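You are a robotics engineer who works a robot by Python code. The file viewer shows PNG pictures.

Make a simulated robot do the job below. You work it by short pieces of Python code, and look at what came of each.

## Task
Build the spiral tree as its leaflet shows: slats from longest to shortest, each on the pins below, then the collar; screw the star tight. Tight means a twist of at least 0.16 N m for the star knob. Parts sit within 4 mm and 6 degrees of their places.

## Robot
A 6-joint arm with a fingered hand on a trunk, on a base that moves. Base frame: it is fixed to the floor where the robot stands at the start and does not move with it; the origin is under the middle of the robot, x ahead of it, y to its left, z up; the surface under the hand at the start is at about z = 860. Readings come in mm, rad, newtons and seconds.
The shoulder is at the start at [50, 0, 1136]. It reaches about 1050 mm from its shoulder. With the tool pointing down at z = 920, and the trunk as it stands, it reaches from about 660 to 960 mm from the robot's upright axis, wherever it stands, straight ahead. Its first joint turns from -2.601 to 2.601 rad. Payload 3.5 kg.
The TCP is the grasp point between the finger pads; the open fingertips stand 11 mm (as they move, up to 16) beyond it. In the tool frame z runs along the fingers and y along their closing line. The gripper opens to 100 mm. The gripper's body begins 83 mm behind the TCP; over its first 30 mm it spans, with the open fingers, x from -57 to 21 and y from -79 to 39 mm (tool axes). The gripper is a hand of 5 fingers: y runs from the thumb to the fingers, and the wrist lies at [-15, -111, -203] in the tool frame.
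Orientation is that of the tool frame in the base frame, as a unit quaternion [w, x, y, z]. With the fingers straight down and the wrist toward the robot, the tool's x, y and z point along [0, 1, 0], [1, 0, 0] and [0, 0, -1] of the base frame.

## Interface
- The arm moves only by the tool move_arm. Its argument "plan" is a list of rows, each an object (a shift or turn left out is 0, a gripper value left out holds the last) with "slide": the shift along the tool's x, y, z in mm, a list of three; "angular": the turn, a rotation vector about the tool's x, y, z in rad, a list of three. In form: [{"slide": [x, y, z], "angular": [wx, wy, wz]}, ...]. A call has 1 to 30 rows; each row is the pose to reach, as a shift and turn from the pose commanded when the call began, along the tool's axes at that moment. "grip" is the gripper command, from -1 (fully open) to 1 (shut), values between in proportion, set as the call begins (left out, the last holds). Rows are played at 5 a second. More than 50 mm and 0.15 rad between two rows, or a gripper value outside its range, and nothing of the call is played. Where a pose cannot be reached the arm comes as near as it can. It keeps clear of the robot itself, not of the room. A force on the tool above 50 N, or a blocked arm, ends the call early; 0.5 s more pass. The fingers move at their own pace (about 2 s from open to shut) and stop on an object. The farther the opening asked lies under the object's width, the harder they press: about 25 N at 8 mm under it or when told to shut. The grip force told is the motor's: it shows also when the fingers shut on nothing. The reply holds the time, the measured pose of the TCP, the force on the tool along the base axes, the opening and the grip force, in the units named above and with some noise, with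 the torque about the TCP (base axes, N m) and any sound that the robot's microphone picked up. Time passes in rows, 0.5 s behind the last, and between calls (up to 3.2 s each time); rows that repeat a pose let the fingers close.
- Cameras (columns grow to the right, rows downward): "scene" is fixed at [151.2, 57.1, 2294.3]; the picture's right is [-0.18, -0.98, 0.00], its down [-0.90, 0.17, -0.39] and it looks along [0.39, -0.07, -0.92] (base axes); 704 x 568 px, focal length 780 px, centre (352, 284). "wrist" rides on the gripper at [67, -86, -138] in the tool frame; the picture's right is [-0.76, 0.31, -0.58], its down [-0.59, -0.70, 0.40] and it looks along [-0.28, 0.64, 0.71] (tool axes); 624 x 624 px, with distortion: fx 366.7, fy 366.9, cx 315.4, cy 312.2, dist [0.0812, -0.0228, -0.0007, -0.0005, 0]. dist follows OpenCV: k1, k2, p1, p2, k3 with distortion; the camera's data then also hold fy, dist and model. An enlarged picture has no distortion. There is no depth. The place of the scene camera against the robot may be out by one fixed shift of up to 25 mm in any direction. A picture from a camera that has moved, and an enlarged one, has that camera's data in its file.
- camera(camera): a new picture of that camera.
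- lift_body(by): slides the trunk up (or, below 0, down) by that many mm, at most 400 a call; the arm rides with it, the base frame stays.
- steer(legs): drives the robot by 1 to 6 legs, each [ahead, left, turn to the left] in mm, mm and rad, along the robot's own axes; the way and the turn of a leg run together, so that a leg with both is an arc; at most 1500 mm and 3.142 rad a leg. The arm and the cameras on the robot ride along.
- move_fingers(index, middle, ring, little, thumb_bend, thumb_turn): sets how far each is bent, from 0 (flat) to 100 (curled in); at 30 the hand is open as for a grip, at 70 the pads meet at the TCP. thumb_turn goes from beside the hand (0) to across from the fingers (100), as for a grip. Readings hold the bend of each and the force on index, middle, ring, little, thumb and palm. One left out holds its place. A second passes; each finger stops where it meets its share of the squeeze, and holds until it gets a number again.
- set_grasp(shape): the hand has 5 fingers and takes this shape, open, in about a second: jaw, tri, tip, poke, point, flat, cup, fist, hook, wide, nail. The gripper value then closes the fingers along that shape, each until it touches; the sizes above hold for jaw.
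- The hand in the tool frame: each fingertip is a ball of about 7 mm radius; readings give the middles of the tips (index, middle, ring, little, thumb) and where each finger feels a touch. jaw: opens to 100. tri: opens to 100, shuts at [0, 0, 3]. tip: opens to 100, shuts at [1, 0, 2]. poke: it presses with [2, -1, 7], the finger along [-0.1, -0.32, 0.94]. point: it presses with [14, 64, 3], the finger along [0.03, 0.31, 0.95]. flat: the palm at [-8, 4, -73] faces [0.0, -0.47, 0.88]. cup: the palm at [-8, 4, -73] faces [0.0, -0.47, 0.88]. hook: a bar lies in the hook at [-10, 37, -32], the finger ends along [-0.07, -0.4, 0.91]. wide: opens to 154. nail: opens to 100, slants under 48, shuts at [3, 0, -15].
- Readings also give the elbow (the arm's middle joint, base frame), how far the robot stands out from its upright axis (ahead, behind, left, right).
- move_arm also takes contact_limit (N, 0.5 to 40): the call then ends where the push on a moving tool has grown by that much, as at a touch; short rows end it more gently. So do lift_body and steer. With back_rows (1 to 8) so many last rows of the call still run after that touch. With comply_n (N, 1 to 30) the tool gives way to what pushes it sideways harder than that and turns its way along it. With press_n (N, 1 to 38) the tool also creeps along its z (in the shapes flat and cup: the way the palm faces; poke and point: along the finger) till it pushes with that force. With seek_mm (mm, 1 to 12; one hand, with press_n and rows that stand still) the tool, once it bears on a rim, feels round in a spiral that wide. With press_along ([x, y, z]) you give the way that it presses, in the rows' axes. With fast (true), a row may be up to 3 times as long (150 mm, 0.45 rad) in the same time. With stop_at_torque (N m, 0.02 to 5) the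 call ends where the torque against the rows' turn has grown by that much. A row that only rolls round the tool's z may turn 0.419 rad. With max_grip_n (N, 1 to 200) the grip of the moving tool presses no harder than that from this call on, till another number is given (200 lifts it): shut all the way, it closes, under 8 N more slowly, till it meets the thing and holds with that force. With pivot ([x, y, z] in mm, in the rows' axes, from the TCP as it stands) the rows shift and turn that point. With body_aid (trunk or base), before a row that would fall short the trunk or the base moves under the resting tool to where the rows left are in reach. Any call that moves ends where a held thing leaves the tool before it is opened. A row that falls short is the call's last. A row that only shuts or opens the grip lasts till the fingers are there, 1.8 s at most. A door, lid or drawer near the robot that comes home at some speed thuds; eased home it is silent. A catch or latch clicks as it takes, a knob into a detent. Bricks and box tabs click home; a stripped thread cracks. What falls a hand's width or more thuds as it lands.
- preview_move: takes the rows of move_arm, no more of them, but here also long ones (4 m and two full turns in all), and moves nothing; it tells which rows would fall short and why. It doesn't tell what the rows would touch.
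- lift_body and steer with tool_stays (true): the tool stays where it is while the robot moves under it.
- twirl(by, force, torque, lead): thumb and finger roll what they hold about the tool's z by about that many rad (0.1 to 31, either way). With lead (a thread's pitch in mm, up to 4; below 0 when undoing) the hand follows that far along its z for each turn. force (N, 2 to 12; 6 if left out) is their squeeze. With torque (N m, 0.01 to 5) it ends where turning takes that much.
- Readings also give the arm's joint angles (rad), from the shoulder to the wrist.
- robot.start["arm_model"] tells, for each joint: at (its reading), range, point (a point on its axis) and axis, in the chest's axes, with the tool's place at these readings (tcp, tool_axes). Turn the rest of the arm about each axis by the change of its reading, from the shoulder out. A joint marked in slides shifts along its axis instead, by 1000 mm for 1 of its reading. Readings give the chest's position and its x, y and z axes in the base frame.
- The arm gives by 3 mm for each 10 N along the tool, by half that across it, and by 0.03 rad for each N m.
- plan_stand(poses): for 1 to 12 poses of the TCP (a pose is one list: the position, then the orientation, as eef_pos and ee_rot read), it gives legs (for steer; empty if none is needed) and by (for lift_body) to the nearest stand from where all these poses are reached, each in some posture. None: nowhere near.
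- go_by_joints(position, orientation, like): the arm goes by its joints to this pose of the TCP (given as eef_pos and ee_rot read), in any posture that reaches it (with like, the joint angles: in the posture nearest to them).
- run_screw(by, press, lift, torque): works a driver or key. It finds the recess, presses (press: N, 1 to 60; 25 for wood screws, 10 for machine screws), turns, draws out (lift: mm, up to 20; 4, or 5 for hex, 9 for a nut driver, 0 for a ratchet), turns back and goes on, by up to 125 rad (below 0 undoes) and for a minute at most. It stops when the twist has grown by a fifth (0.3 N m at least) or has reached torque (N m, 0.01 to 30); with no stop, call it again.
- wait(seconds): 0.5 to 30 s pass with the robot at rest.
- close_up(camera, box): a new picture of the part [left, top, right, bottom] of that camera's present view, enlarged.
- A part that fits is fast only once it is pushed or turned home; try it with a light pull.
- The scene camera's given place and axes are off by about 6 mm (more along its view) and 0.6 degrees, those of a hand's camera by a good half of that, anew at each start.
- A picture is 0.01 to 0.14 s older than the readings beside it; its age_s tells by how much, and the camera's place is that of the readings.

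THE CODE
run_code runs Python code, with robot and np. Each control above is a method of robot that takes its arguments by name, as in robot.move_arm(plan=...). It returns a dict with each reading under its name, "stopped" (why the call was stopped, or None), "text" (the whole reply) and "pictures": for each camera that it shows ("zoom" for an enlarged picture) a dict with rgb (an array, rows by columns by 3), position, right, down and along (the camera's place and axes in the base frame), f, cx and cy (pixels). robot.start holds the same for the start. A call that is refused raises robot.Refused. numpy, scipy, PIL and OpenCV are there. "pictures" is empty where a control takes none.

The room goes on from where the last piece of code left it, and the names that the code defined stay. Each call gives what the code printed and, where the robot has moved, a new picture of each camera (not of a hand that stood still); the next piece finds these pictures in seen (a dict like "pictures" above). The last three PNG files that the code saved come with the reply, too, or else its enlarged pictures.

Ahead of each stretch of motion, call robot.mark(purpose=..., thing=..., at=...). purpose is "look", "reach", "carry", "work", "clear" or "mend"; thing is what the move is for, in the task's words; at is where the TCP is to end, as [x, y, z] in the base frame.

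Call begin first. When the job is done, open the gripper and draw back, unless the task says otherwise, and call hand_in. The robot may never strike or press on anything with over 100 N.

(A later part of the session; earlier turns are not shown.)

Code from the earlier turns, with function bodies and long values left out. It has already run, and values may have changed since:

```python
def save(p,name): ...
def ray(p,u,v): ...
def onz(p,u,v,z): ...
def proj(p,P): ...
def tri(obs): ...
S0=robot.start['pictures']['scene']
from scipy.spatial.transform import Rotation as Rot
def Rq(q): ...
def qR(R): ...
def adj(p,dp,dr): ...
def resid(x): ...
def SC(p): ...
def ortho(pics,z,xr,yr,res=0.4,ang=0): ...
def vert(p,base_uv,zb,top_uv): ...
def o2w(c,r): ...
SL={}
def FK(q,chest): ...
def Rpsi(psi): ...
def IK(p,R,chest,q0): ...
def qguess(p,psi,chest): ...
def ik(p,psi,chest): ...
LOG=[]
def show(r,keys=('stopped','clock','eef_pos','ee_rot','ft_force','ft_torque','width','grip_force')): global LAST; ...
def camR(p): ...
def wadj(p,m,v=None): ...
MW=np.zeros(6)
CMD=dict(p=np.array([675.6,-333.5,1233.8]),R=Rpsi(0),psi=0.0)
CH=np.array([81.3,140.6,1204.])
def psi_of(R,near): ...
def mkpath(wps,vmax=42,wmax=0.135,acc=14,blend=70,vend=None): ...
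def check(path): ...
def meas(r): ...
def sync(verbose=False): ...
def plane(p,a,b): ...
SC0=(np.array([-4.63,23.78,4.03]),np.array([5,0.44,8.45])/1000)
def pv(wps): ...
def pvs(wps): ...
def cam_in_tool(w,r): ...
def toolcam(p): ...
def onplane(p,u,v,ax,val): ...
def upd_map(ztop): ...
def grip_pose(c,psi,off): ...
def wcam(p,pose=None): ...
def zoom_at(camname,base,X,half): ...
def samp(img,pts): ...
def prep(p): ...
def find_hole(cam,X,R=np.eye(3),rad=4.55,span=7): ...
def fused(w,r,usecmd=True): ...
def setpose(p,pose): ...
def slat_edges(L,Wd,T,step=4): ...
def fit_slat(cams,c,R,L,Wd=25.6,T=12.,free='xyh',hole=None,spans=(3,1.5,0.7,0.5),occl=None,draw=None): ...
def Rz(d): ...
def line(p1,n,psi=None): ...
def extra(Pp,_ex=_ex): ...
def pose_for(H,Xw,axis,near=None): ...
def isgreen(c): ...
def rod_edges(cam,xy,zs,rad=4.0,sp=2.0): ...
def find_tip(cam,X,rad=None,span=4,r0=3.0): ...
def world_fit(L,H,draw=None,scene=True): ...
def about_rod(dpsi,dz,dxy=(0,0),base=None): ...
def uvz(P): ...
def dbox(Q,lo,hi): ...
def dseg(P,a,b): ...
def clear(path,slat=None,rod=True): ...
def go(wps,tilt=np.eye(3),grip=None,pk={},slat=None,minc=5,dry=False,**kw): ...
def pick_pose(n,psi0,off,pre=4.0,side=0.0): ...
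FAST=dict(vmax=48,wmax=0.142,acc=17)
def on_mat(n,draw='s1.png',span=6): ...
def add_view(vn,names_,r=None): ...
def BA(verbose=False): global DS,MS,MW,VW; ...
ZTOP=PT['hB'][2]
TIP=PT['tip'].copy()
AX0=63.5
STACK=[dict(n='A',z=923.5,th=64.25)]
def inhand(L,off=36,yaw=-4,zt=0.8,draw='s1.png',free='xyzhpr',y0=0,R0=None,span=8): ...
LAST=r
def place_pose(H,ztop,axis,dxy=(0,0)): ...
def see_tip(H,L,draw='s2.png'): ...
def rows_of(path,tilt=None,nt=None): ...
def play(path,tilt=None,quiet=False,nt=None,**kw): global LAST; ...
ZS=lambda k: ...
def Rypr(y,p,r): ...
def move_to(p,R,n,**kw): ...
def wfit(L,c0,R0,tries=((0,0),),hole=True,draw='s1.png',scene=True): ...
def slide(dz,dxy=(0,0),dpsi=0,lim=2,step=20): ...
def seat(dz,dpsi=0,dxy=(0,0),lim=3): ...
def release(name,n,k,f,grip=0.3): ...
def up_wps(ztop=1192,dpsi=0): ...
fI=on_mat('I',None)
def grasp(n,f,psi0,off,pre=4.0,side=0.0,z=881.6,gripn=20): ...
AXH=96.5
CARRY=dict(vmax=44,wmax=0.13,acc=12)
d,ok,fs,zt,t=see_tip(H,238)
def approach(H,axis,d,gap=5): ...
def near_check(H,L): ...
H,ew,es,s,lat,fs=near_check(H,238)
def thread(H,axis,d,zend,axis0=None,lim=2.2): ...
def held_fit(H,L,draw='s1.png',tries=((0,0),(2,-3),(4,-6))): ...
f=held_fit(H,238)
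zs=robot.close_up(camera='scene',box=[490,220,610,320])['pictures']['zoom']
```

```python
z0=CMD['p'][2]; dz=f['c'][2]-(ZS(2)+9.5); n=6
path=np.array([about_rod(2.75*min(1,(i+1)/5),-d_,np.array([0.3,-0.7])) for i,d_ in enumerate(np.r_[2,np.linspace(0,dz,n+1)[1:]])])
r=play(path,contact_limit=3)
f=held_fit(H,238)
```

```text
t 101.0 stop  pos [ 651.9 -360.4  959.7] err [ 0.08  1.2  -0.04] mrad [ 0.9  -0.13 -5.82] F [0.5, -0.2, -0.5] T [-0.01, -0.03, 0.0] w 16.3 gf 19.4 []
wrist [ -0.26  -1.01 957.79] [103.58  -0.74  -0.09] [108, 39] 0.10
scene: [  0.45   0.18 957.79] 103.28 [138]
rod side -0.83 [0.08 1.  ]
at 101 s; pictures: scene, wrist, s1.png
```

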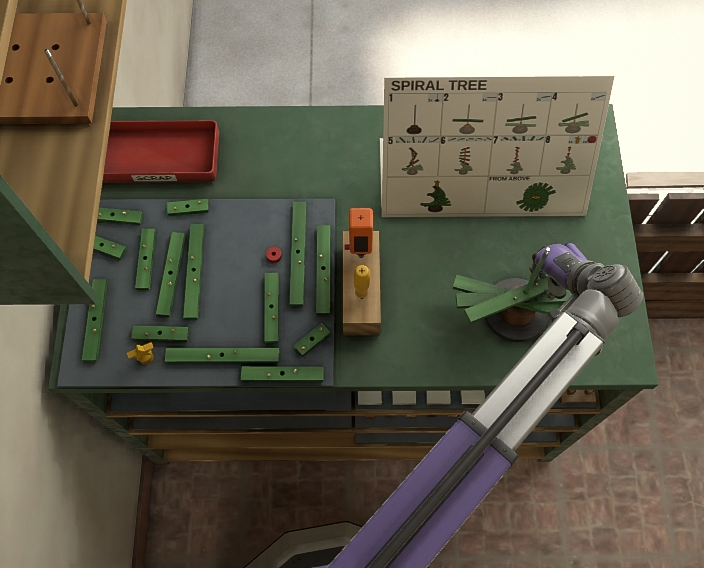

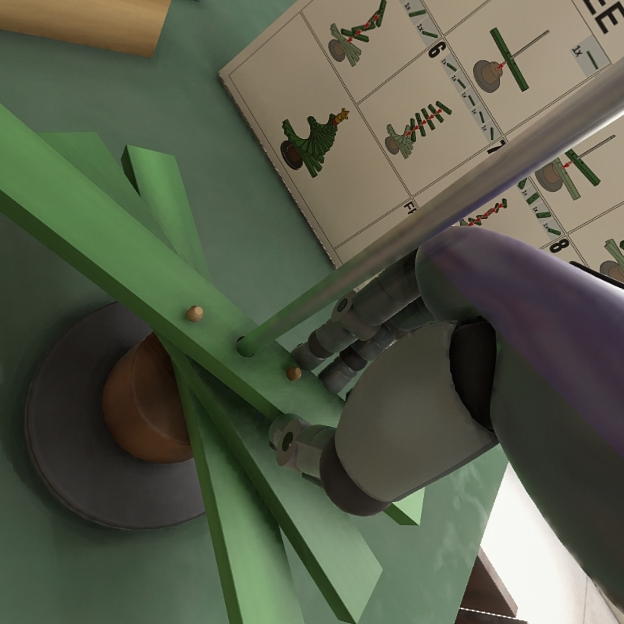

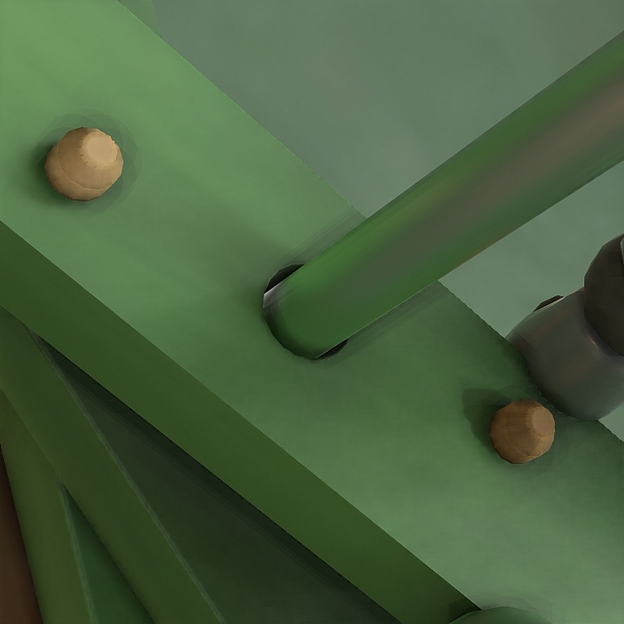

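```python
z0=CMD['p'][2]; r=seat(10.6,0.0,(-0.2,0.0))
f=held_fit(H,238,draw=None,tries=((0,0),(2,-2)))
assert abs(f['c'][2]-ZS(2))<2.0
f2=release('third slat','C',2,f)
SL['I']['c']=fI['c'][:2].copy()
COL=onz(SC(S0),*proj(adj(S0,*SC0),np.r_[o2w(826.5,399),874]),ZTOP+2)[:2]; print(COL)
def drect(Pp,c,th,L,Wd=26):
    q=(Pp-c)@Rz(th)[:2,:2]; return np.linalg.norm(np.maximum(0,np.abs(q)-[L/2,Wd/2]),axis=1)
FOOT=np.array([[6,25.5,7.5],[-11,25.5,7.5],[-27,25,7],[0,-26,7.5],[0,-30,8]])
def room(n,psi0,off,pre=4,side=0):
    g,ps,ax=pick_pose(n,psi0,off,pre,side); Pp=g+FOOT[:,:2]@Rpsi(ps)[:2,:2].T; out={}
    for m in SL:
        if m>n:
            d_=drect(Pp,SL[m]['c'],SL[m]['th'],SL[m]['L'])-FOOT[:,2]
            if d_.min()<8: out[m]=(round(float(d_.min()),1),int(np.argmin(d_)))
    d_=np.linalg.norm(Pp-COL,axis=1)-15-FOOT[:,2]
    if d_.min()<8: out['col']=(round(float(d_.min()),1),int(np.argmin(d_)))
    return g.round(1),round(ps,1),out,clear([np.r_[g,882,ps]],rod=False)
for n,p0 in [('D',-100),('E',170),('E',-10),('F',-100),('F',80),('G',-100),('H',-105),('H',75),('I',80),('J',170),('J',-10),('K',-98),('L',80),('M',-17),('N',-12),('O',-31),('P',-4),('Q',31)]:
    print(n,p0,room(n,p0,35 if n<'N' else 26))
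```

```text
t 103.1 stop stopped in row 7: the force on the tool changed by as much a pos [ 652.4 -361.7  952.4] err [ 0.78 -0.1   3.26] mrad [ 2.56 -1.31 -7.4 ] F [-0.4, -2.1, 4.9] T [-0.03, -0.05, -0.05] w 10.6 gf 20.1 []
wrist [  1.33  -0.11 945.9 ] [105.79  -3.39   4.17] [102, 38] 0.10
scene: [  1.96  -0.56 945.9 ] 105.43 [131]
rod side 0.54 [0.08 1.  ]
t 105.5 stop  pos [ 653.1 -359.5  950.9] err [ 1.3   1.73 -0.53] mrad [ 0.9   0.04 -0.33] F [-0.1, 0.5, 0.5] T [0.03, -0.03, 0.01] w 34.8 gf 0.0 []
wrist [ -0.47  -0.14 948.01] [106.37  -0.14   0.33] [112, 43] 0.11
scene: [ -0.18   0.57 948.01] 106.35 [131]
[[5.9, 24.8, 4.2], [-11.6, 24.5, 2.7], [-28.2, 25.6, -0.1], [-42.0, 26.0, -11.6], [-0.2, -24.9, 2.9]] seat error z 0.5 heading 2.9
[835.82 121.54]
D -100 (array([798.8,  79.5]), np.float64(-96.1), {'G': (4.6, 1), 'K': (4.2, 4)}, {'orange': (54, 0, 13), 'block': (43, 0, 9)})
E 170 (array([651.1, 280.8]), np.float64(174.1), {}, {'star': (41, 0, 12)})
E -10 (array([639. , 211.8]), np.float64(-5.9), {'J': (-6.8, 4)}, {})
F -100 (array([795.7, 288.1]), np.float64(-95.3), {'H': (-2.7, 4)}, {})
F 80 (array([864.8, 276.8]), np.float64(84.7), {'H': (-7.0, 2)}, {})
G -100 (array([754.2,  35.1]), np.float64(-95.6), {}, {'orange': (7, 0, 11), 'yellow': (10, 0, 9), 'block': (-9, 0, 9)})
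H -105 (array([797.8, 337.1]), np.float64(-100.9), {'L': (-0.6, 4)}, {})
H 75 (array([865.4, 319.1]), np.float64(79.1), {}, {})
I 80 (array([793.6, 475.9]), np.float64(84.3), {}, {})
J 170 (array([595.5, 173.5]), np.float64(173.8), {}, {})
J -10 (array([583.2, 104.6]), np.float64(-6.2), {'Q': (4.3, 1)}, {'block': (45, 0, 9)})
K -98 (array([691.3, 145.9]), np.float64(-93.6), {}, {})
L 80 (array([907.1, 369.2]), np.float64(84.2), {}, {})
M -17 (array([971.9, 400.7]), np.float64(-13.2), {}, {'wall': (54, 0, 20)})
N -12 (array([704.2, 333.2]), np.float64(-7.8), {}, {'star': (14, 0, 6)})
O -31 (array([903.8, 436.9]), np.float64(-27.3), {}, {'wall': (11, 0, 20)})
P -4 (array([972.9, 255.6]), np.float64(0.2), {}, {})
Q 31 (array([660.3,  51.7]), np.float64(35.3), {}, {'orange': (55, 0, 12), 'yellow': (12, 0, 15), 'block': (10, 0, 6)})
at 106 s; pictures: scene, wrist, 375_zoom.png, 376_zoom.png, 377_zoom.png
```

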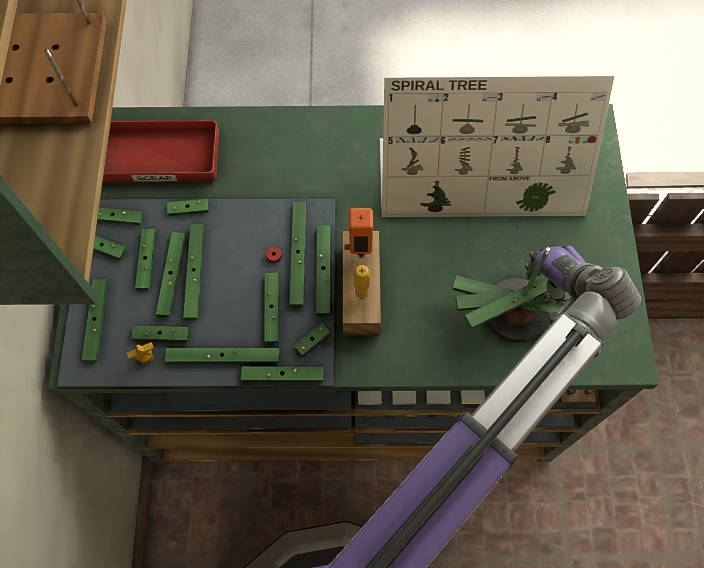

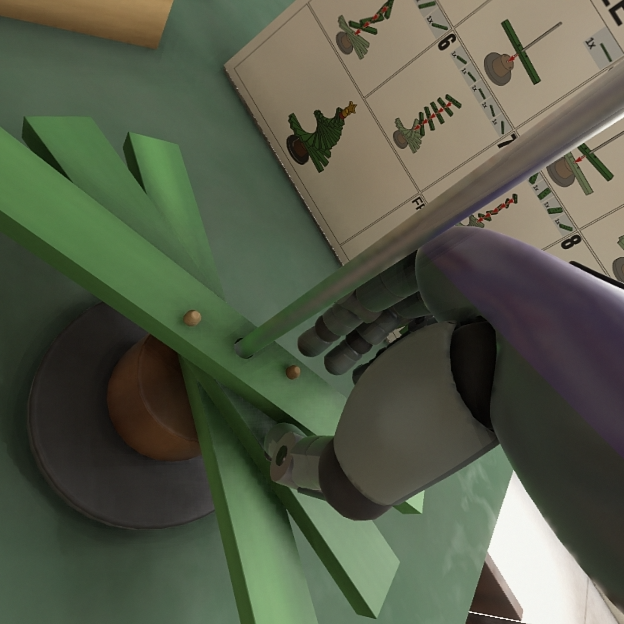

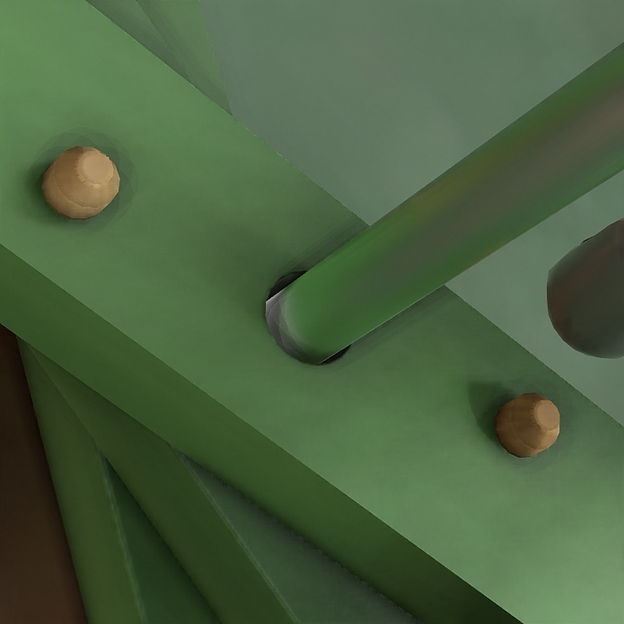

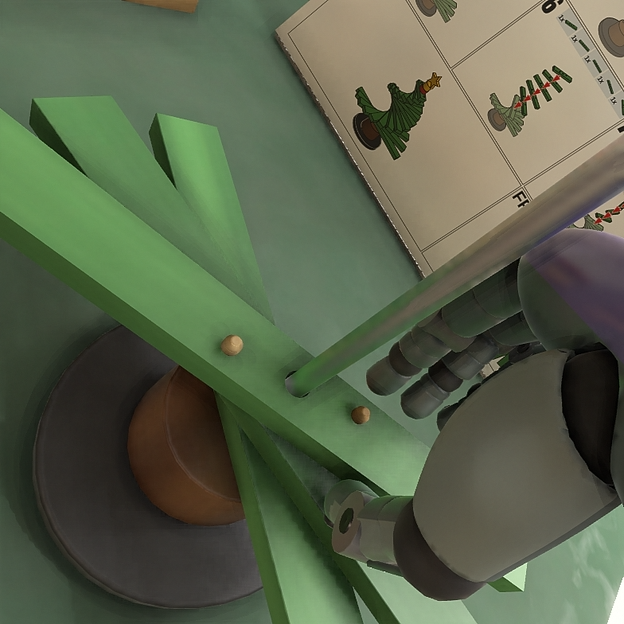

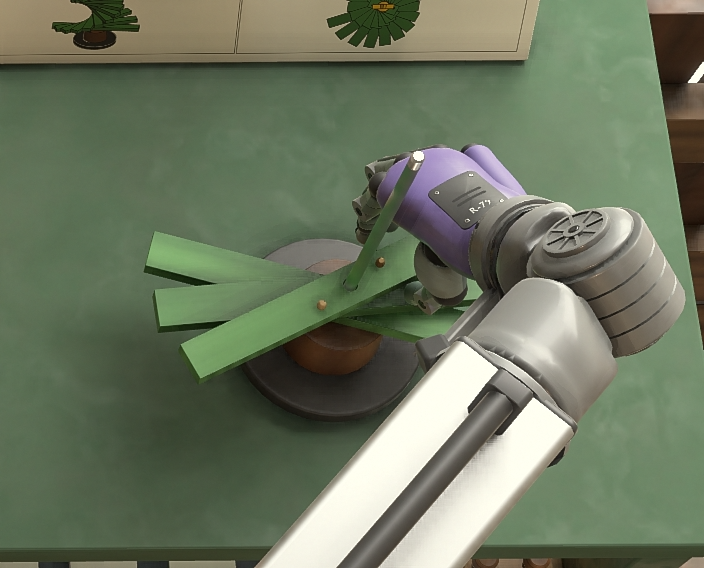

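```python
def stack_fit(draw=None,kmax=None):
    zs=SC(zoom_at('scene',SC(S0),[*TIP[:2],ZS(len(STACK)//2)],85)); out=[]
    if draw: save(zs,draw)
    for k,s_ in enumerate(STACK):
        fs=fit_slat([zs],[*TIP[:2],ZS(k)],Rz(s_['th']),262-12*k,26,12,free='h',spans=(3,1.5,.7,.5)); s_['th']=fs['th']
        out.append(round(float((fs['th']-AX0-20*k+90)%180-90),1))
    fs=fit_slat([zs],[*TIP[:2],ZS(k)],Rz(s_['th']),262-12*k,26,12,free='xyh'); tp=find_tip(zs,TIP,rad=3,span=2)[2]-TIP
    print('heading errors',out,'top slat off',(fs['c']-TIP)[:2],'rod tip',tp[:2])
g,ps,ax=pick_pose('D',-100,35,pre=4); print(g,ps)
robot.mark(purpose='reach',thing='fourth slat',at=[float(g[0]),float(g[1]),881])
wps=up_wps()+[(g[0]-40,g[1]-20,1175,-70),(g[0],g[1]+3,1080,ps),(*g,918,ps)]
r=go(wps,pk=dict(blend=[15,50,90,50],**FAST),minc=5); print(r['fingertips'])
f=on_mat('D'); stack_fit('s2.png')
```

```text
[798.78  79.53] -96.05351104842818
25 rows; clearance {'orange': (52, 24, 10), 'block': (48, 24, 10), 'rod': (8, 0, 14)}
t 111.7 stop  pos [798.8  80.3 917.8] err [ 0.02  0.77 -0.2 ] mrad [-1.79  4.1  -0.35] F [-0.2, 0.1, 0.3] T [-0.02, 0.02, 0.01] w 34.7 gf 0.1 []
[[5.9, 24.8, 4.2], [-11.6, 24.5, 2.7], [-28.2, 25.6, -0.1], [-42.1, 27.1, -11.5], [-0.2, -24.9, 2.9]]
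D moved [0.16 1.14] -0.07 hole r 4.63 e 0.02 [113, 37] rms 0.02 free z, L: 881.19 227.5
heading errors [0.5, 1.7, 2.8] top slat off [0.01 0.39] rod tip [0.01 0.1 ]
at 112 s; pictures: scene, wrist, s1.png, s2.png
```

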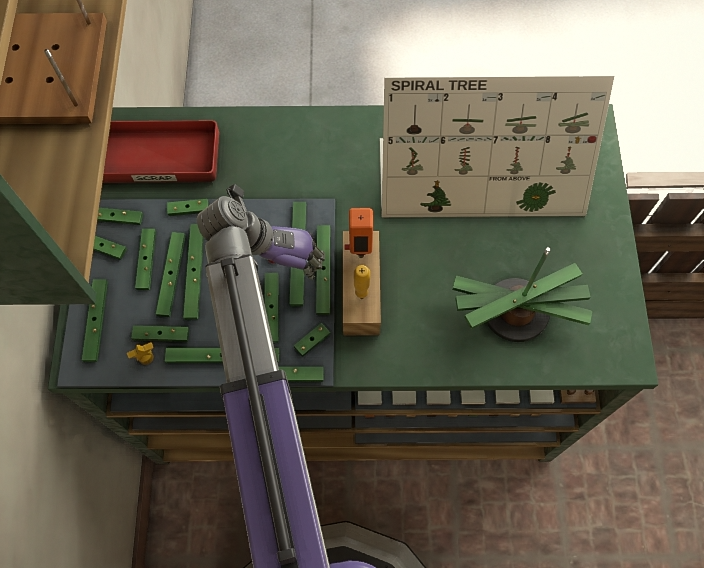

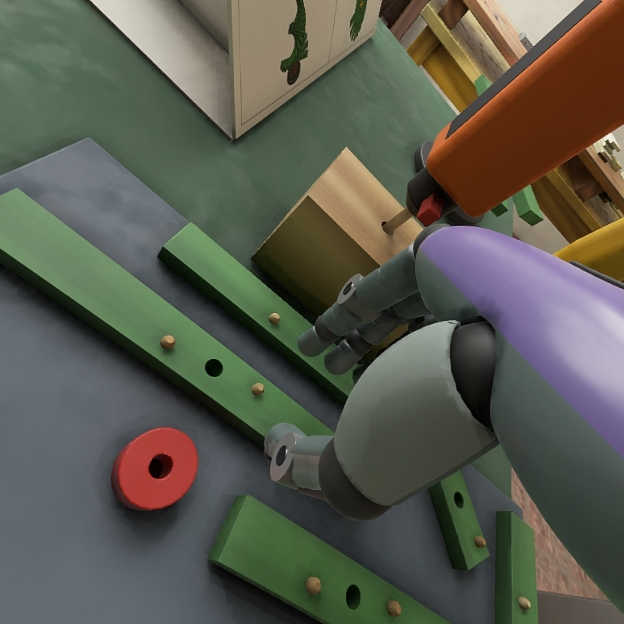

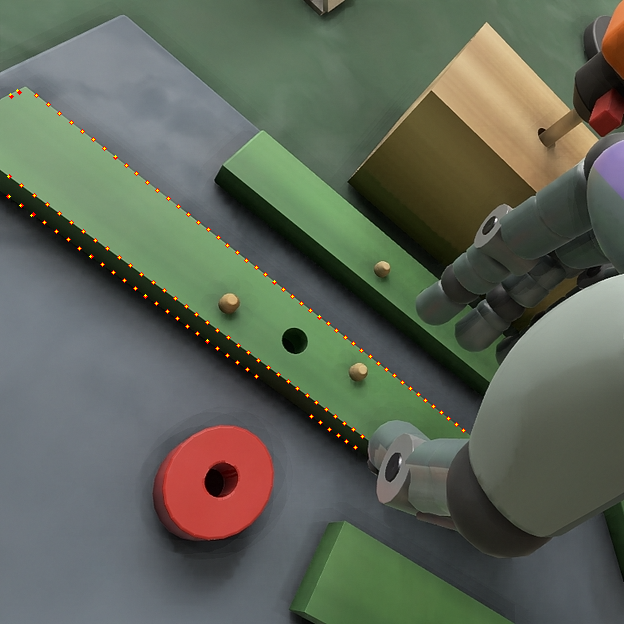

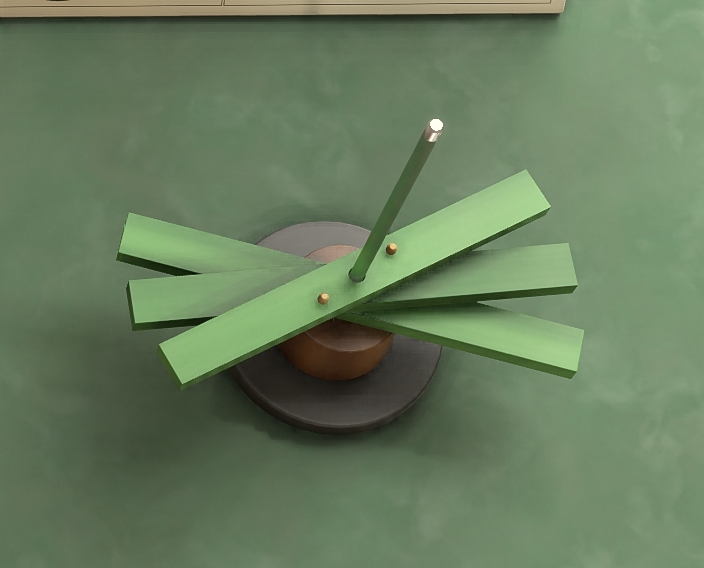

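```python
def grasp(n,f,psi0,off,pre=4.0,side=0.0,z=880.2,gripn=20):
    SL[n]['c']=f['c'][:2].copy(); SL[n]['th']=f['th']
    g,ps,ax=pick_pose(n,psi0,off,pre,side); z0=CMD['p'][2]
    path=np.array([[*(CMD['p'][:2]*0.3+g*0.7),z0-5,CMD['psi']*.3+ps*.7]]+[[*g,zz,ps] for zz in (z0-12,z+19,z+14,z+9.5,z+6,z+3.3,z+1.5,z+0.5,z)])
    r=play(path,tilt=np.eye(3),contact_limit=2.5)
    if r['stopped'] and CMD['p'][2]>z+3: print(r['text']); raise RuntimeError('touched early')
    print(r['finger forces'])
    r=play(line(CMD['p'],8),grip=1,max_grip_n=gripn); print(r['finger forces'],r['fingertips'])
    return r
r=grasp('D',f,-100,35,pre=4,side=0)
H=inhand(226,off=35,y0=1)
p,ps,tl=place_pose(H,TIP[2]+12+38,AX0+60+2.0-180); print(p,ps)
c=CMD['p'].copy()
wps=[(c[0],c[1]+3,950,CMD['psi']),(c[0]-20,c[1]+10,1185,CMD['psi']-4),(*p,ps)]
path=go(wps,tilt=tl,pk=dict(blend=[30,70],**CARRY),slat=(35,226),dry=True); print(ik(p,ps,CH))
```

```text
t 114.0 stop  pos [798.2  80.7 879.7] err [-0.75 -0.01 -0.5 ] mrad [-1.78  4.1   0.89] F [0.4, 0.3, 2.2] T [0.04, -0.02, -0.01] w 34.5 gf 0.0 []
[0.0, 0.1, 0.0, 0.1, 2.2, 0.0]
t 116.2 stop  pos [798.   80.2 879.8] err [-0.95 -0.51 -0.4 ] mrad [-1.78  4.1   0.89] F [-0.8, -0.3, 2.1] T [0.02, -0.02, 0.0] w 15.0 gf 19.9 []
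[13.9, 5.2, 2.4, 0.0, 22.1, 0.1] [[5.6, 14.6, 4.1], [-11.3, 15.2, 4.8], [-28.3, 12.9, 0.4], [-41.9, 10.9, -10.9], [0.6, -19.9, 3.6]]
in hand [34.87  0.92 -0.03] yaw,pitch,roll [-5.65 -0.29  0.42] n [113, 28] rms 0.13 hole r 4.65 e 0.03 {'x': 0.08, 'y': 0.09, 'z': 0.15, 'h': 0.12, 'p': 0.16, 'r': 0.33}
[ 619.08 -301.31 1190.82] -138.84585727722614
20 rows; clearance {'orange': (54, 0, 10), 'block': (45, 0, 9), 'rod': (32, 17, 57)}
every row is in reach
(array([ 0.57,  1.85,  0.  ,  0.21, -0.67, -1.96,  1.63]), [])
at 116 s; pictures: scene, wrist, s1.png
```

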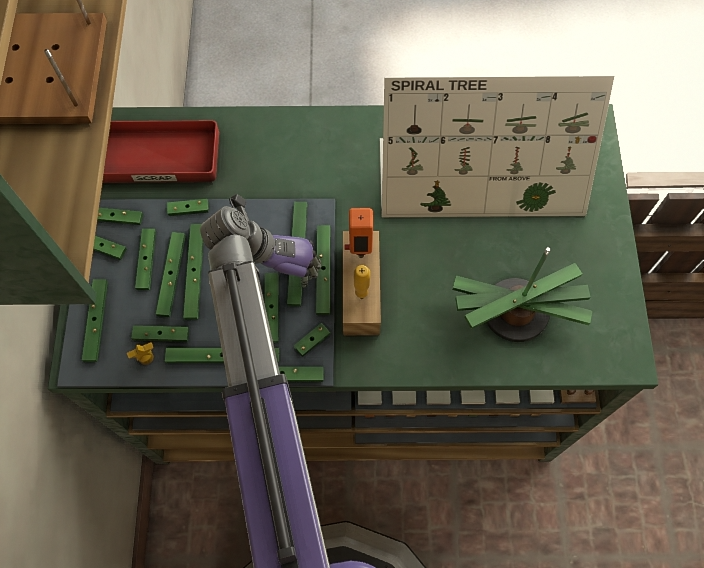

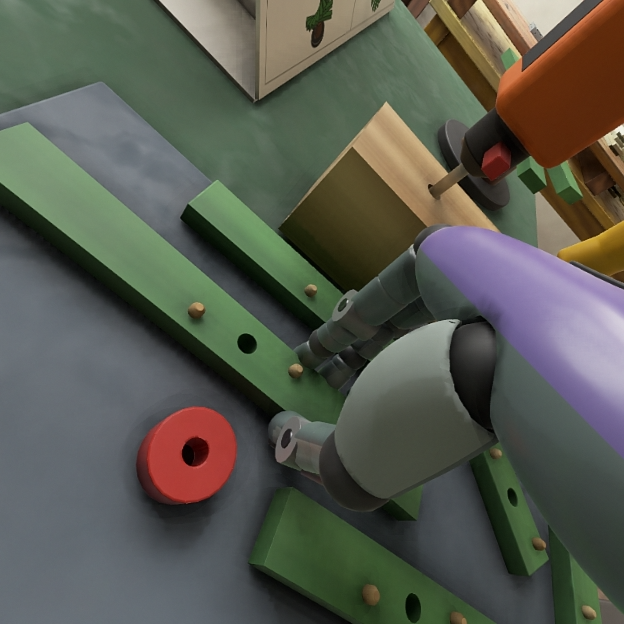

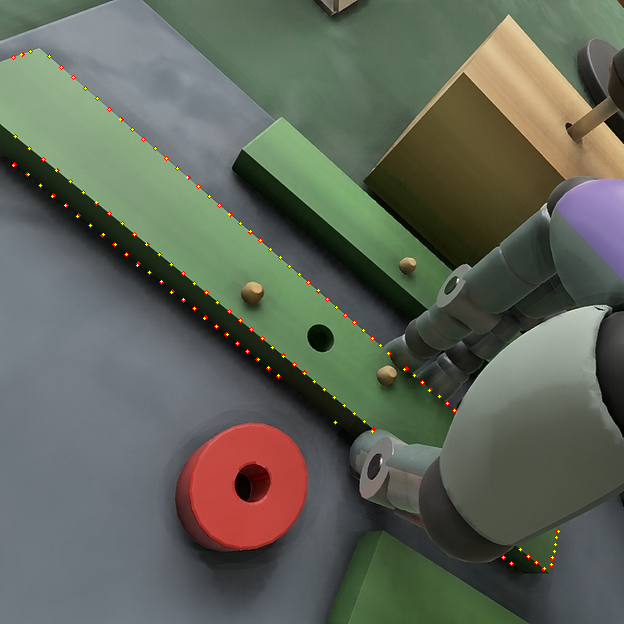

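```python
def carry(name,n,k,H,axis,via,blend,gap=12,minc=10,dry=False):
    L=SL[n]['L']; p,ps,tl=place_pose(H,TIP[2]+12+gap,axis,(0.1,0.2))
    robot.mark(purpose='carry',thing=name,at=[float(p[0]),float(p[1]),float(ZS(k)+2)])
    wps=via+[(p[0],p[1],p[2]+42,ps),(*p,ps)]
    path=mkpath(wps,blend=blend+[34],**CARRY); cl=clear(path[:-3],(H['c'][0],L)); print(len(path),cl)
    t=robot.preview_move(plan=rows_of(path,tl,len(path)-4)[0])['text'].split('\n')[0]
    if dry: print(t); return path
    if not t.startswith('every') or len(path)>30 or min([v[0] for v in cl.values()]+[99])<minc: raise RuntimeError(t)
    r=play(path,tilt=tl,nt=len(path)-4); print(r['finger forces'],r['fingertips']); return r
AXD=AX0+60+2.2-180
r=carry('fourth slat','D',3,H,AXD,[(c[0],c[1]+3,950,CMD['psi']),(c[0]-20,c[1]+10,1185,CMD['psi']-4)],[30,70])
def near_check(H,L,draw=True):
    H=inhand(L,off=H['c'][0],y0=H['c'][1]-1,zt=H['c'][2]+.3,yaw=H['eul'][0],span=4,draw='s1.png' if draw else None)
    pose=(CMD['p'].copy(),CMD['R'].copy()); cb=wadj(setpose(dict(H['w']),pose),MW)
    zt=wadj(setpose(zoom_at('wrist',cb,TIP-[0,0,30],52),pose),MW)
    e,s=rod_edges(zt,TIP[:2],np.arange(TIP[2]-62,TIP[2]-14,3.),sp=2.5); good=np.abs(e[:,2]-7.93)<0.25
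    lat=np.median(e[good,1]) if good.sum()>1 else np.nan
    cw_=pose[0]+pose[1]@H['c']; Rw=pose[1]@H['R']; ew=(cw_-TIP)[:2]
    zs=SC(zoom_at('scene',SC(S0),cw_,int(max(50,L*0.42)))); fs=fit_slat([zs],cw_,Rw,L,26,12,free='xyh',draw='s2.png' if draw else None); es=(fs['c']-TIP)[:2]
    print('hole-rod: commanded frame',ew,'side by wrist %.2f (rod %.2f)'%(ew@s[:2]-lat,lat),'| scene',es,'side %.2f'%(es@s[:2]),fs['n'],'heading',round(fs['th'],2),Rot.from_matrix(Rw).as_euler('ZYX',degrees=True),'s',s[:2])
    return H,ew,es,s[:2],lat,fs
H,ew,es,s,lat,fs=near_check(H,226)
```

```text
21 {'orange': (54, 0, 10), 'block': (45, 0, 9), 'rod': (45, 17, 57)}
t 121.3 stop  pos [ 619.4 -301.4 1164.5] err [ 0.32 -0.21 -0.32] mrad [4.07 2.49 4.05] F [-1.0, 0.5, -1.0] T [0.03, 0.02, 0.02] w 14.7 gf 19.8 []
[13.0, 5.2, 2.7, 0.0, 20.8, 0.0] [[5.6, 14.6, 4.1], [-11.3, 14.1, 3.2], [-28.3, 12.9, 0.4], [-41.9, 10.9, -10.9], [-0.1, -20.5, 2.5]]
in hand [34.8   0.17  0.35] yaw,pitch,roll [-4.81  0.13 -0.34] n [118, 32] rms 0.13 hole r 4.62 e 0.03 {'x': 0.08, 'y': 0.1, 'z': 0.19, 'h': 0.13, 'p': 0.21, 'r': 0.33}
hole-rod: commanded frame [0.61 0.75] side by wrist -0.13 (rod -0.36) | scene [0.22 0.37] side -0.27 [92] heading -53.35 [-53.45   0.72  -0.45] s [ 0.35 -0.94]
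at 121 s; pictures: scene, wrist, s1.png, s2.png
```

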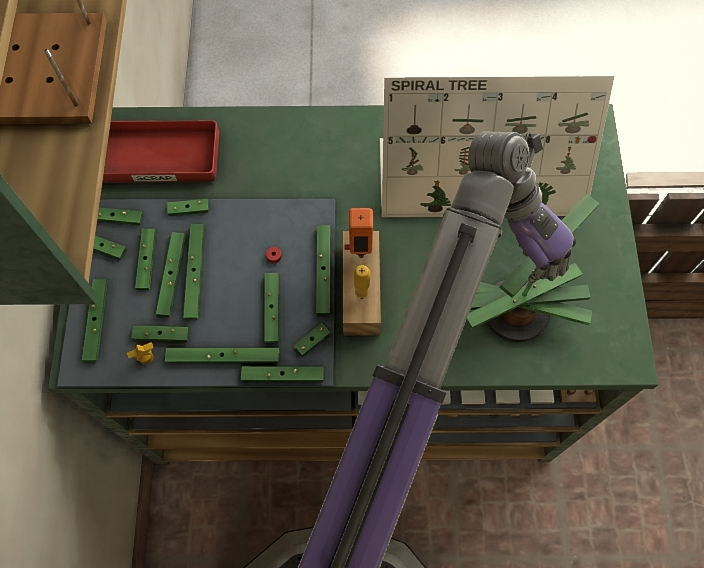

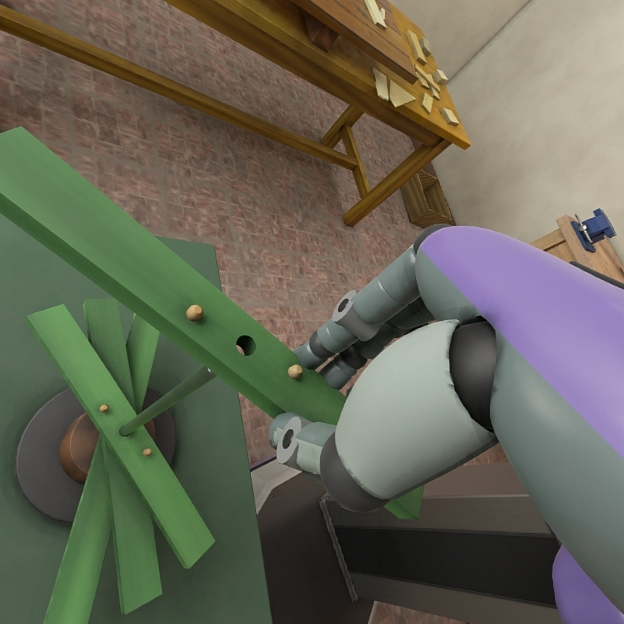

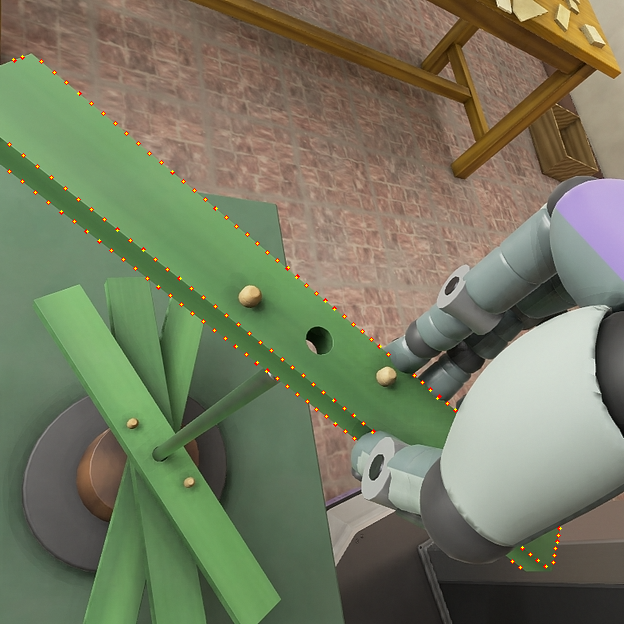

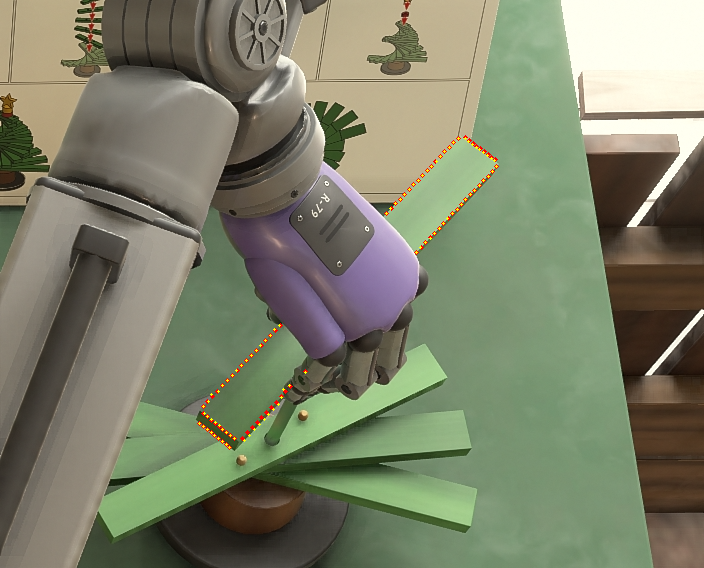

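```python
def thread(H,axis,d,zend,axis0=None,lim=3):
    axis0=axis if axis0 is None else axis0; zt=TIP[2]+12; path=[]; znow=(CMD['p']+CMD['R']@H['c'])[2]
    zs=[z for z in(zt+9.5,zt+6.5,zt+3.8,zt+2,zt+.3,zt-2,zt-5.5,zt-10,zt-16) if zend+2<z<znow-1]
    n=max(1,int(np.ceil((zs[-1]-zend)/(25 if abs(axis-axis0)<1 else 10)))); n=min(n,20); z2=np.linspace(zs[-1],zend,n+1)[1:]
    for z,ax in [(z,axis0) for z in zs]+[(z,axis0+(axis-axis0)*np.clip((i+1-0.3*n)/(0.62*n),0,1)) for i,z in enumerate(z2)]:
        p,ps,tl=place_pose(H,z,ax,d); ps+=360*np.round((CMD['psi']-ps)/360); path.append(np.r_[p,ps])
    path=np.array(path); a=np.r_[CMD['p'],CMD['psi']]; path[0,[0,1,3]]=0.6*path[0,[0,1,3]]+0.4*a[[0,1,3]]
    t=robot.preview_move(plan=rows_of(path,tl,2)[0])['text'].split('\n')[0]
    if not t.startswith('every'): raise RuntimeError(t)
    print(clear(path,rod=False))
    return play(path,tilt=tl,nt=2,contact_limit=lim)
r=thread(H,AXD,np.array([0.3,0.35]),ZS(3)+9.5)
f=held_fit(H,226)
```

```text
{}
t 130.3 stop  pos [ 619.  -300.9  969.3] err [-0.16  0.35 -0.12] mrad [-0.7   1.24  3.69] F [-0.1, 0.2, 0.0] T [0.04, 0.01, 0.02] w 14.2 gf 19.5 []
wrist [  0.92  -0.02 969.09] [-54.04   0.18   0.38] [109, 40] 0.02
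scene: [  0.2   -0.55 969.09] -53.87 [88]
rod side -0.56 [ 0.34 -0.94]
at 130 s; pictures: scene, wrist, s1.png
```

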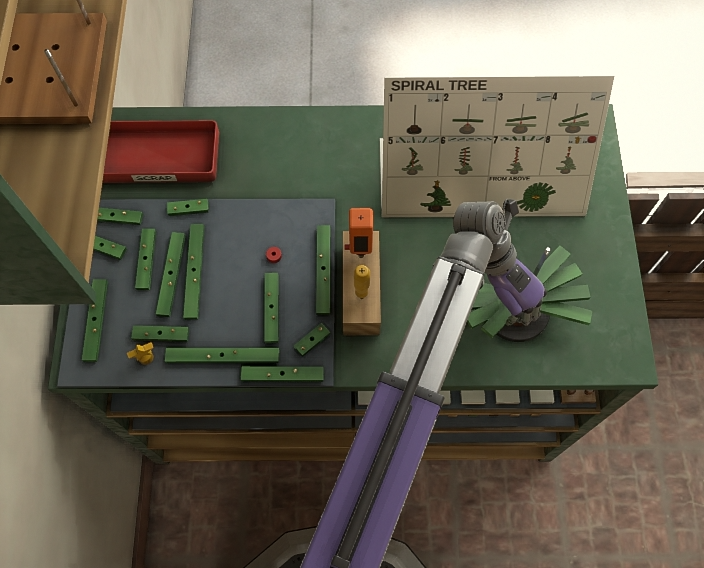

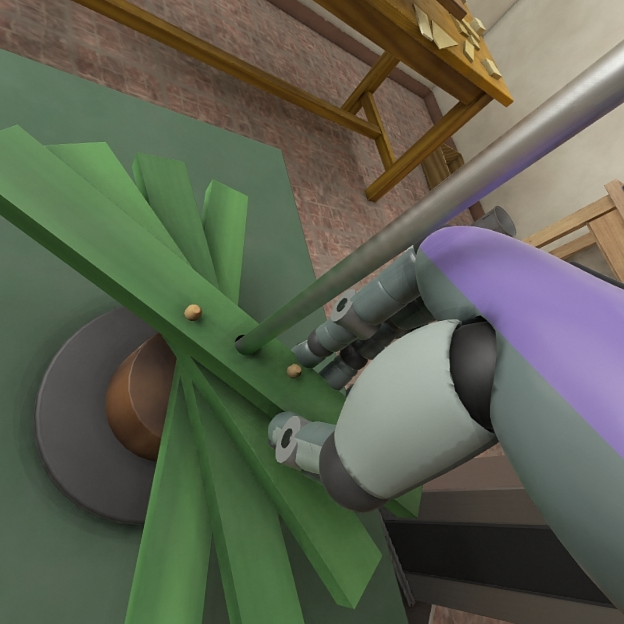

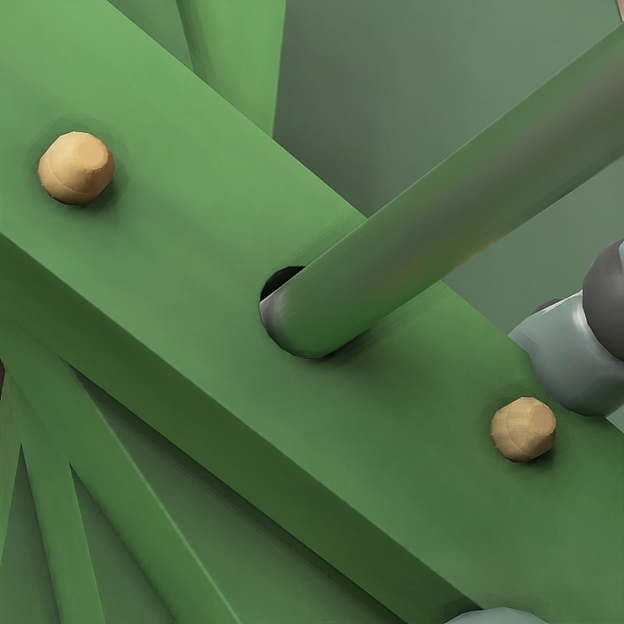

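```python
def seat(f,k,low_err,stop=1.8,lim=2.5,dxy=None):
    th=(f['eul'][0]+f['fs']['th'])/2; err=(th-AX0-20*k+90)%180-90; dz=f['c'][2]-ZS(k)-stop
    dxy=-0.8*(f['fs']['c']-TIP)[:2] if dxy is None else np.array(dxy); dxy=np.clip(dxy,-0.8,0.8)
    enter=low_err-np.clip(low_err,-0.6,0.6); ds=[1.3,2.6]+list(np.arange(4.0,dz-0.5,1.4))+[dz]
    path=[about_rod((enter-err)*min(1,(i+1)/2),-d_,dxy*min(1,(i+1)/2)) for i,d_ in enumerate(ds)]
    if abs(enter)>0.4:
        fin=-np.clip(enter,-0.5,0.5); path+=[about_rod(enter+(fin-enter)*t-err,-dz,dxy) for t in(.33,.67,1)]
    print('heading error %.1f, lower %.1f'%(err,low_err)); return play(np.array(path),contact_limit=lim)
r=seat(f,3,2.8)
f=held_fit(H,226,draw=None,tries=((0,0),(2,-2)))
assert f['c'][2]-ZS(3)<3.5
f2=release('fourth slat','D',3,f); save(f2['zf'],'s1.png')
```

```text
heading error 2.5, lower 2.8
t 132.6 stop  pos [ 620.5 -298.9  962.1] err [0.04 0.77 0.47] mrad [2.23 2.41 1.35] F [-0.1, -0.6, -0.9] T [0.0, 0.0, 0.03] w 12.9 gf 20.1 []
wrist [  0.43   0.   961.37] [-57.06   0.     1.5 ] [112, 37] 0.04
scene: [  0.19   0.18 961.37] -56.92 [92]
rod side -0.06 [ 0.29 -0.96]
t 134.8 stop  pos [ 620.1 -298.2  963.7] err [-0.36  1.47  0.27] mrad [2.23 2.41 1.35] F [-0.5, 0.1, -0.4] T [0.0, 0.01, 0.02] w 35.3 gf 0.1 []
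wrist [  0.88   0.14 960.43] [-56.58  -0.06   0.06] [114, 41] 0.02
scene: [  0.13   0.41 960.43] -56.38 [94]
[[5.0, 24.8, 3.8], [-11.3, 23.6, 2.9], [-26.7, 24.6, -0.2], [-41.6, 25.4, -11.0], [-0.1, -26.1, 2.3]] seat error z 0.9 heading 0.1
at 135 s; pictures: scene, wrist, s1.png
```

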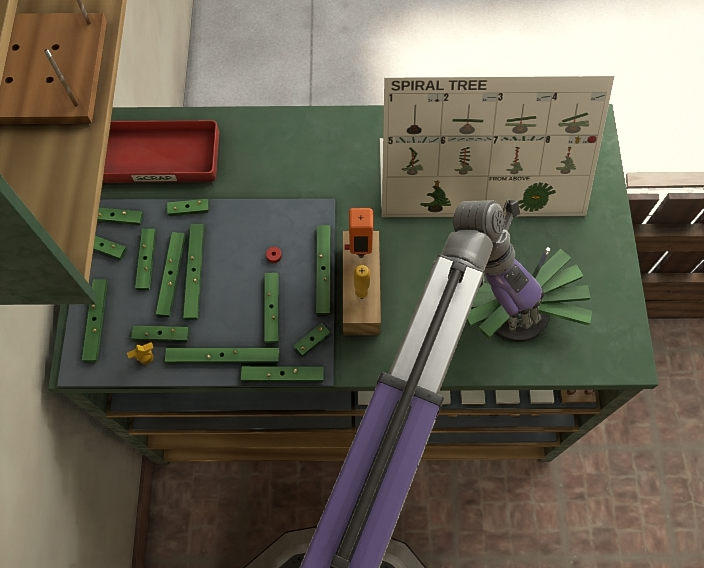

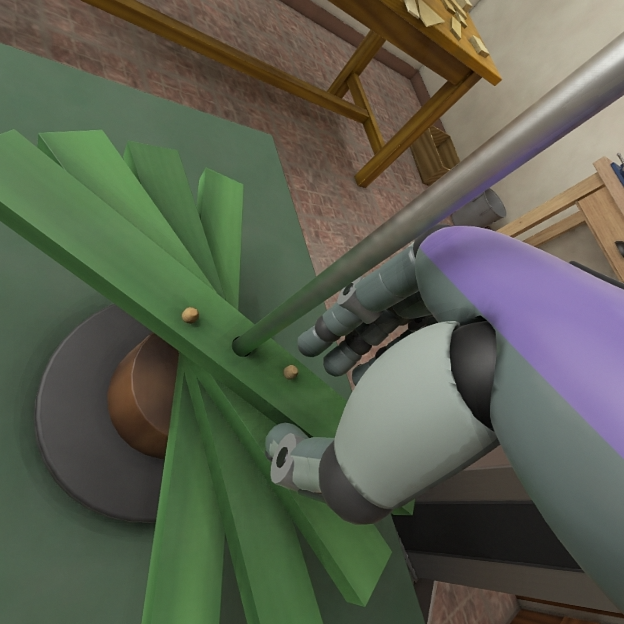

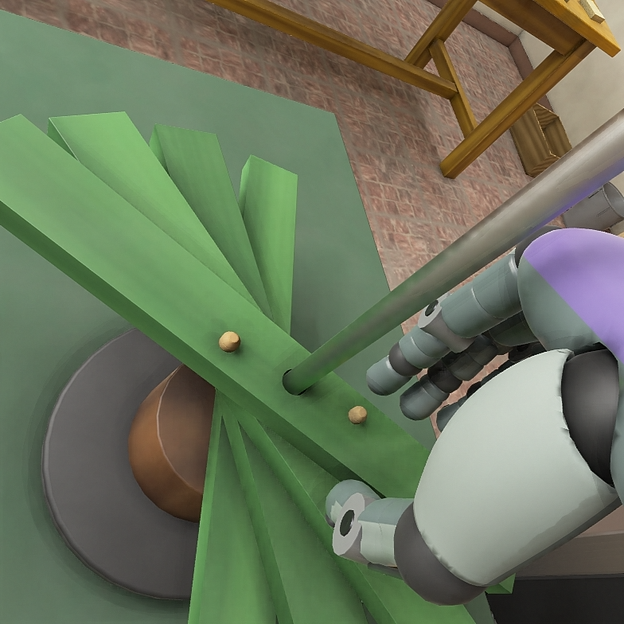

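```python
for off in (27,28,29,30): print(off,room('E',-10,off,4)[2],room('E',-10,off,4,3)[2])
for n,p0 in(('F',-100),('H',-105)): print(n,[room(n,p0,off,4,sd)[2] for off in(30,38) for sd in(0,3)])
LEAN=Rot.from_euler('y',4,degrees=True).as_matrix()
def reach_ok(S,items):
    out={}
    for nm,p,ps in items:
        R=Rpsi(ps)@LEAN; w=np.array(p)+R@[-15,-111,-203]; out[nm]=round(np.linalg.norm(w-[S[0]+49.5,S[1],1204]))
    return out
items=[]
for n,p0,off in[('E',-10,28),('F',-100,32),('G',-100,30),('H',-105,30),('I',80,30),('J',-10,30),('K',-98,30)]:
    g,ps,ax=pick_pose(n,p0,off); items+=[(n,[*g,881],ps),(n+'h',[*g,918],ps)]
for k in range(4,11):
    ps=AX0+20*k-180-85; items.append(('k%d'%k,[*(TIP[:2]-30*Rpsi(ps)[:2,0]),1195],ps))
for S in[(0,190),(-5,210),(-15,230),(-50,220)]: print(S,reach_ok(S,items))
```

```text
27 {'J': (1.2, 4)} {'J': (1.4, 4)}
28 {'J': (0.2, 4)} {'J': (0.4, 4)}
29 {'J': (-0.8, 4)} {'J': (-0.6, 4)}
30 {'J': (-1.8, 4)} {'J': (-1.6, 4)}
F [{'H': (-3.2, 4)}, {'H': (-0.2, 4)}, {'H': (-2.4, 4)}, {'H': (0.6, 4)}]
H [{'L': (-0.3, 4)}, {'L': (2.7, 4)}, {'L': (0.4, 4)}, {'L': (3.1, 4)}]
(0, 190) {'E': 493, 'Eh': 485, 'F': 770, 'Fh': 765, 'G': 703, 'Gh': 698, 'H': 799, 'Hh': 794, 'I': 786, 'Ih': 781, 'J': 449, 'Jh': 440, 'K': 640, 'Kh': 634, 'k4': 742, 'k5': 710, 'k6': 692, 'k7': 690, 'k8': 705, 'k9': 734, 'k10': 772}
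(-5, 210) {'E': 497, 'Eh': 490, 'F': 769, 'Fh': 764, 'G': 710, 'Gh': 704, 'H': 797, 'Hh': 792, 'I': 787, 'Ih': 782, 'J': 458, 'Jh': 450, 'K': 643, 'Kh': 637, 'k4': 757, 'k5': 725, 'k6': 708, 'k7': 706, 'k8': 722, 'k9': 752, 'k10': 790}
(-15, 230) {'E': 508, 'Eh': 500, 'F': 774, 'Fh': 769, 'G': 721, 'Gh': 716, 'H': 801, 'Hh': 796, 'I': 793, 'Ih': 788, 'J': 473, 'Jh': 465, 'K': 652, 'Kh': 646, 'k4': 776, 'k5': 745, 'k6': 727, 'k7': 727, 'k8': 743, 'k9': 773, 'k10': 812}
(-50, 220) {'E': 541, 'Eh': 534, 'F': 810, 'Fh': 806, 'G': 755, 'Gh': 750, 'H': 837, 'Hh': 832, 'I': 829, 'Ih': 824, 'J': 503, 'Jh': 495, 'K': 686, 'Kh': 681, 'k4': 798, 'k5': 766, 'k6': 747, 'k7': 745, 'k8': 759, 'k9': 788, 'k10': 826}
at 135 s; pictures: none, as the robot has not moved
```

```python
g,ps,ax=pick_pose('E',-10,28); print(g,ps)
r=go(up_wps(1185,18),pk=dict(blend=[15],**FAST),minc=5)
robot.mark(purpose='reach',thing='fifth slat',at=[float(g[0]),float(g[1]),881])
def base_to(x_,y_):
    global CH,LAST
    bx,by,bh=LAST['robot x, y, heading']; d_=Rz(-np.degrees(bh))[:2,:2]@[x_-bx,y_-by]
    r=robot.steer(legs=[[float(d_[0]),float(d_[1]),float(-bh)]]); LAST=r; LOG.append(r)
    print(r['stopped'],r['robot x, y, heading'],r['eef_pos'],r['chest position']); CH=np.array([*r['robot x, y, heading'][:2],r['chest position'][2]]); sync(True)
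base_to(0,190)
wps=[(g[0]+20,g[1]-70,1165,-30),(g[0]+8,g[1],1010,ps),(*g,918,ps)]
path=go(wps,tilt=LEAN,pk=dict(blend=[110,50],**FAST),dry=True); print(check(path))
```

```text
[640.25 218.7 ] -5.949551483928218
8 rows; clearance {'rod': (8, 0, 14)}
t 136.8 stop  pos [ 612.8 -291.  1185.2] err [-0.36 -0.86  0.2 ] mrad [ 0.59  1.91 -2.09] F [-0.3, 0.9, 0.3] T [-0.02, 0.01, 0.01] w 35.3 gf 0.0 []
None [-6.4, 193.1, -0.002] [531.2, -241.8, 1185.1] [-1.1, 188.7, 1203.3]
sync [ 531.17 -242.7  1184.76] [-81.99  47.44  -0.24] [-1.78 -0.33 -4.39] 1.3031068264835994
20 rows; clearance {}
every row is in reach
[]
at 138 s; pictures: scene, wrist
```

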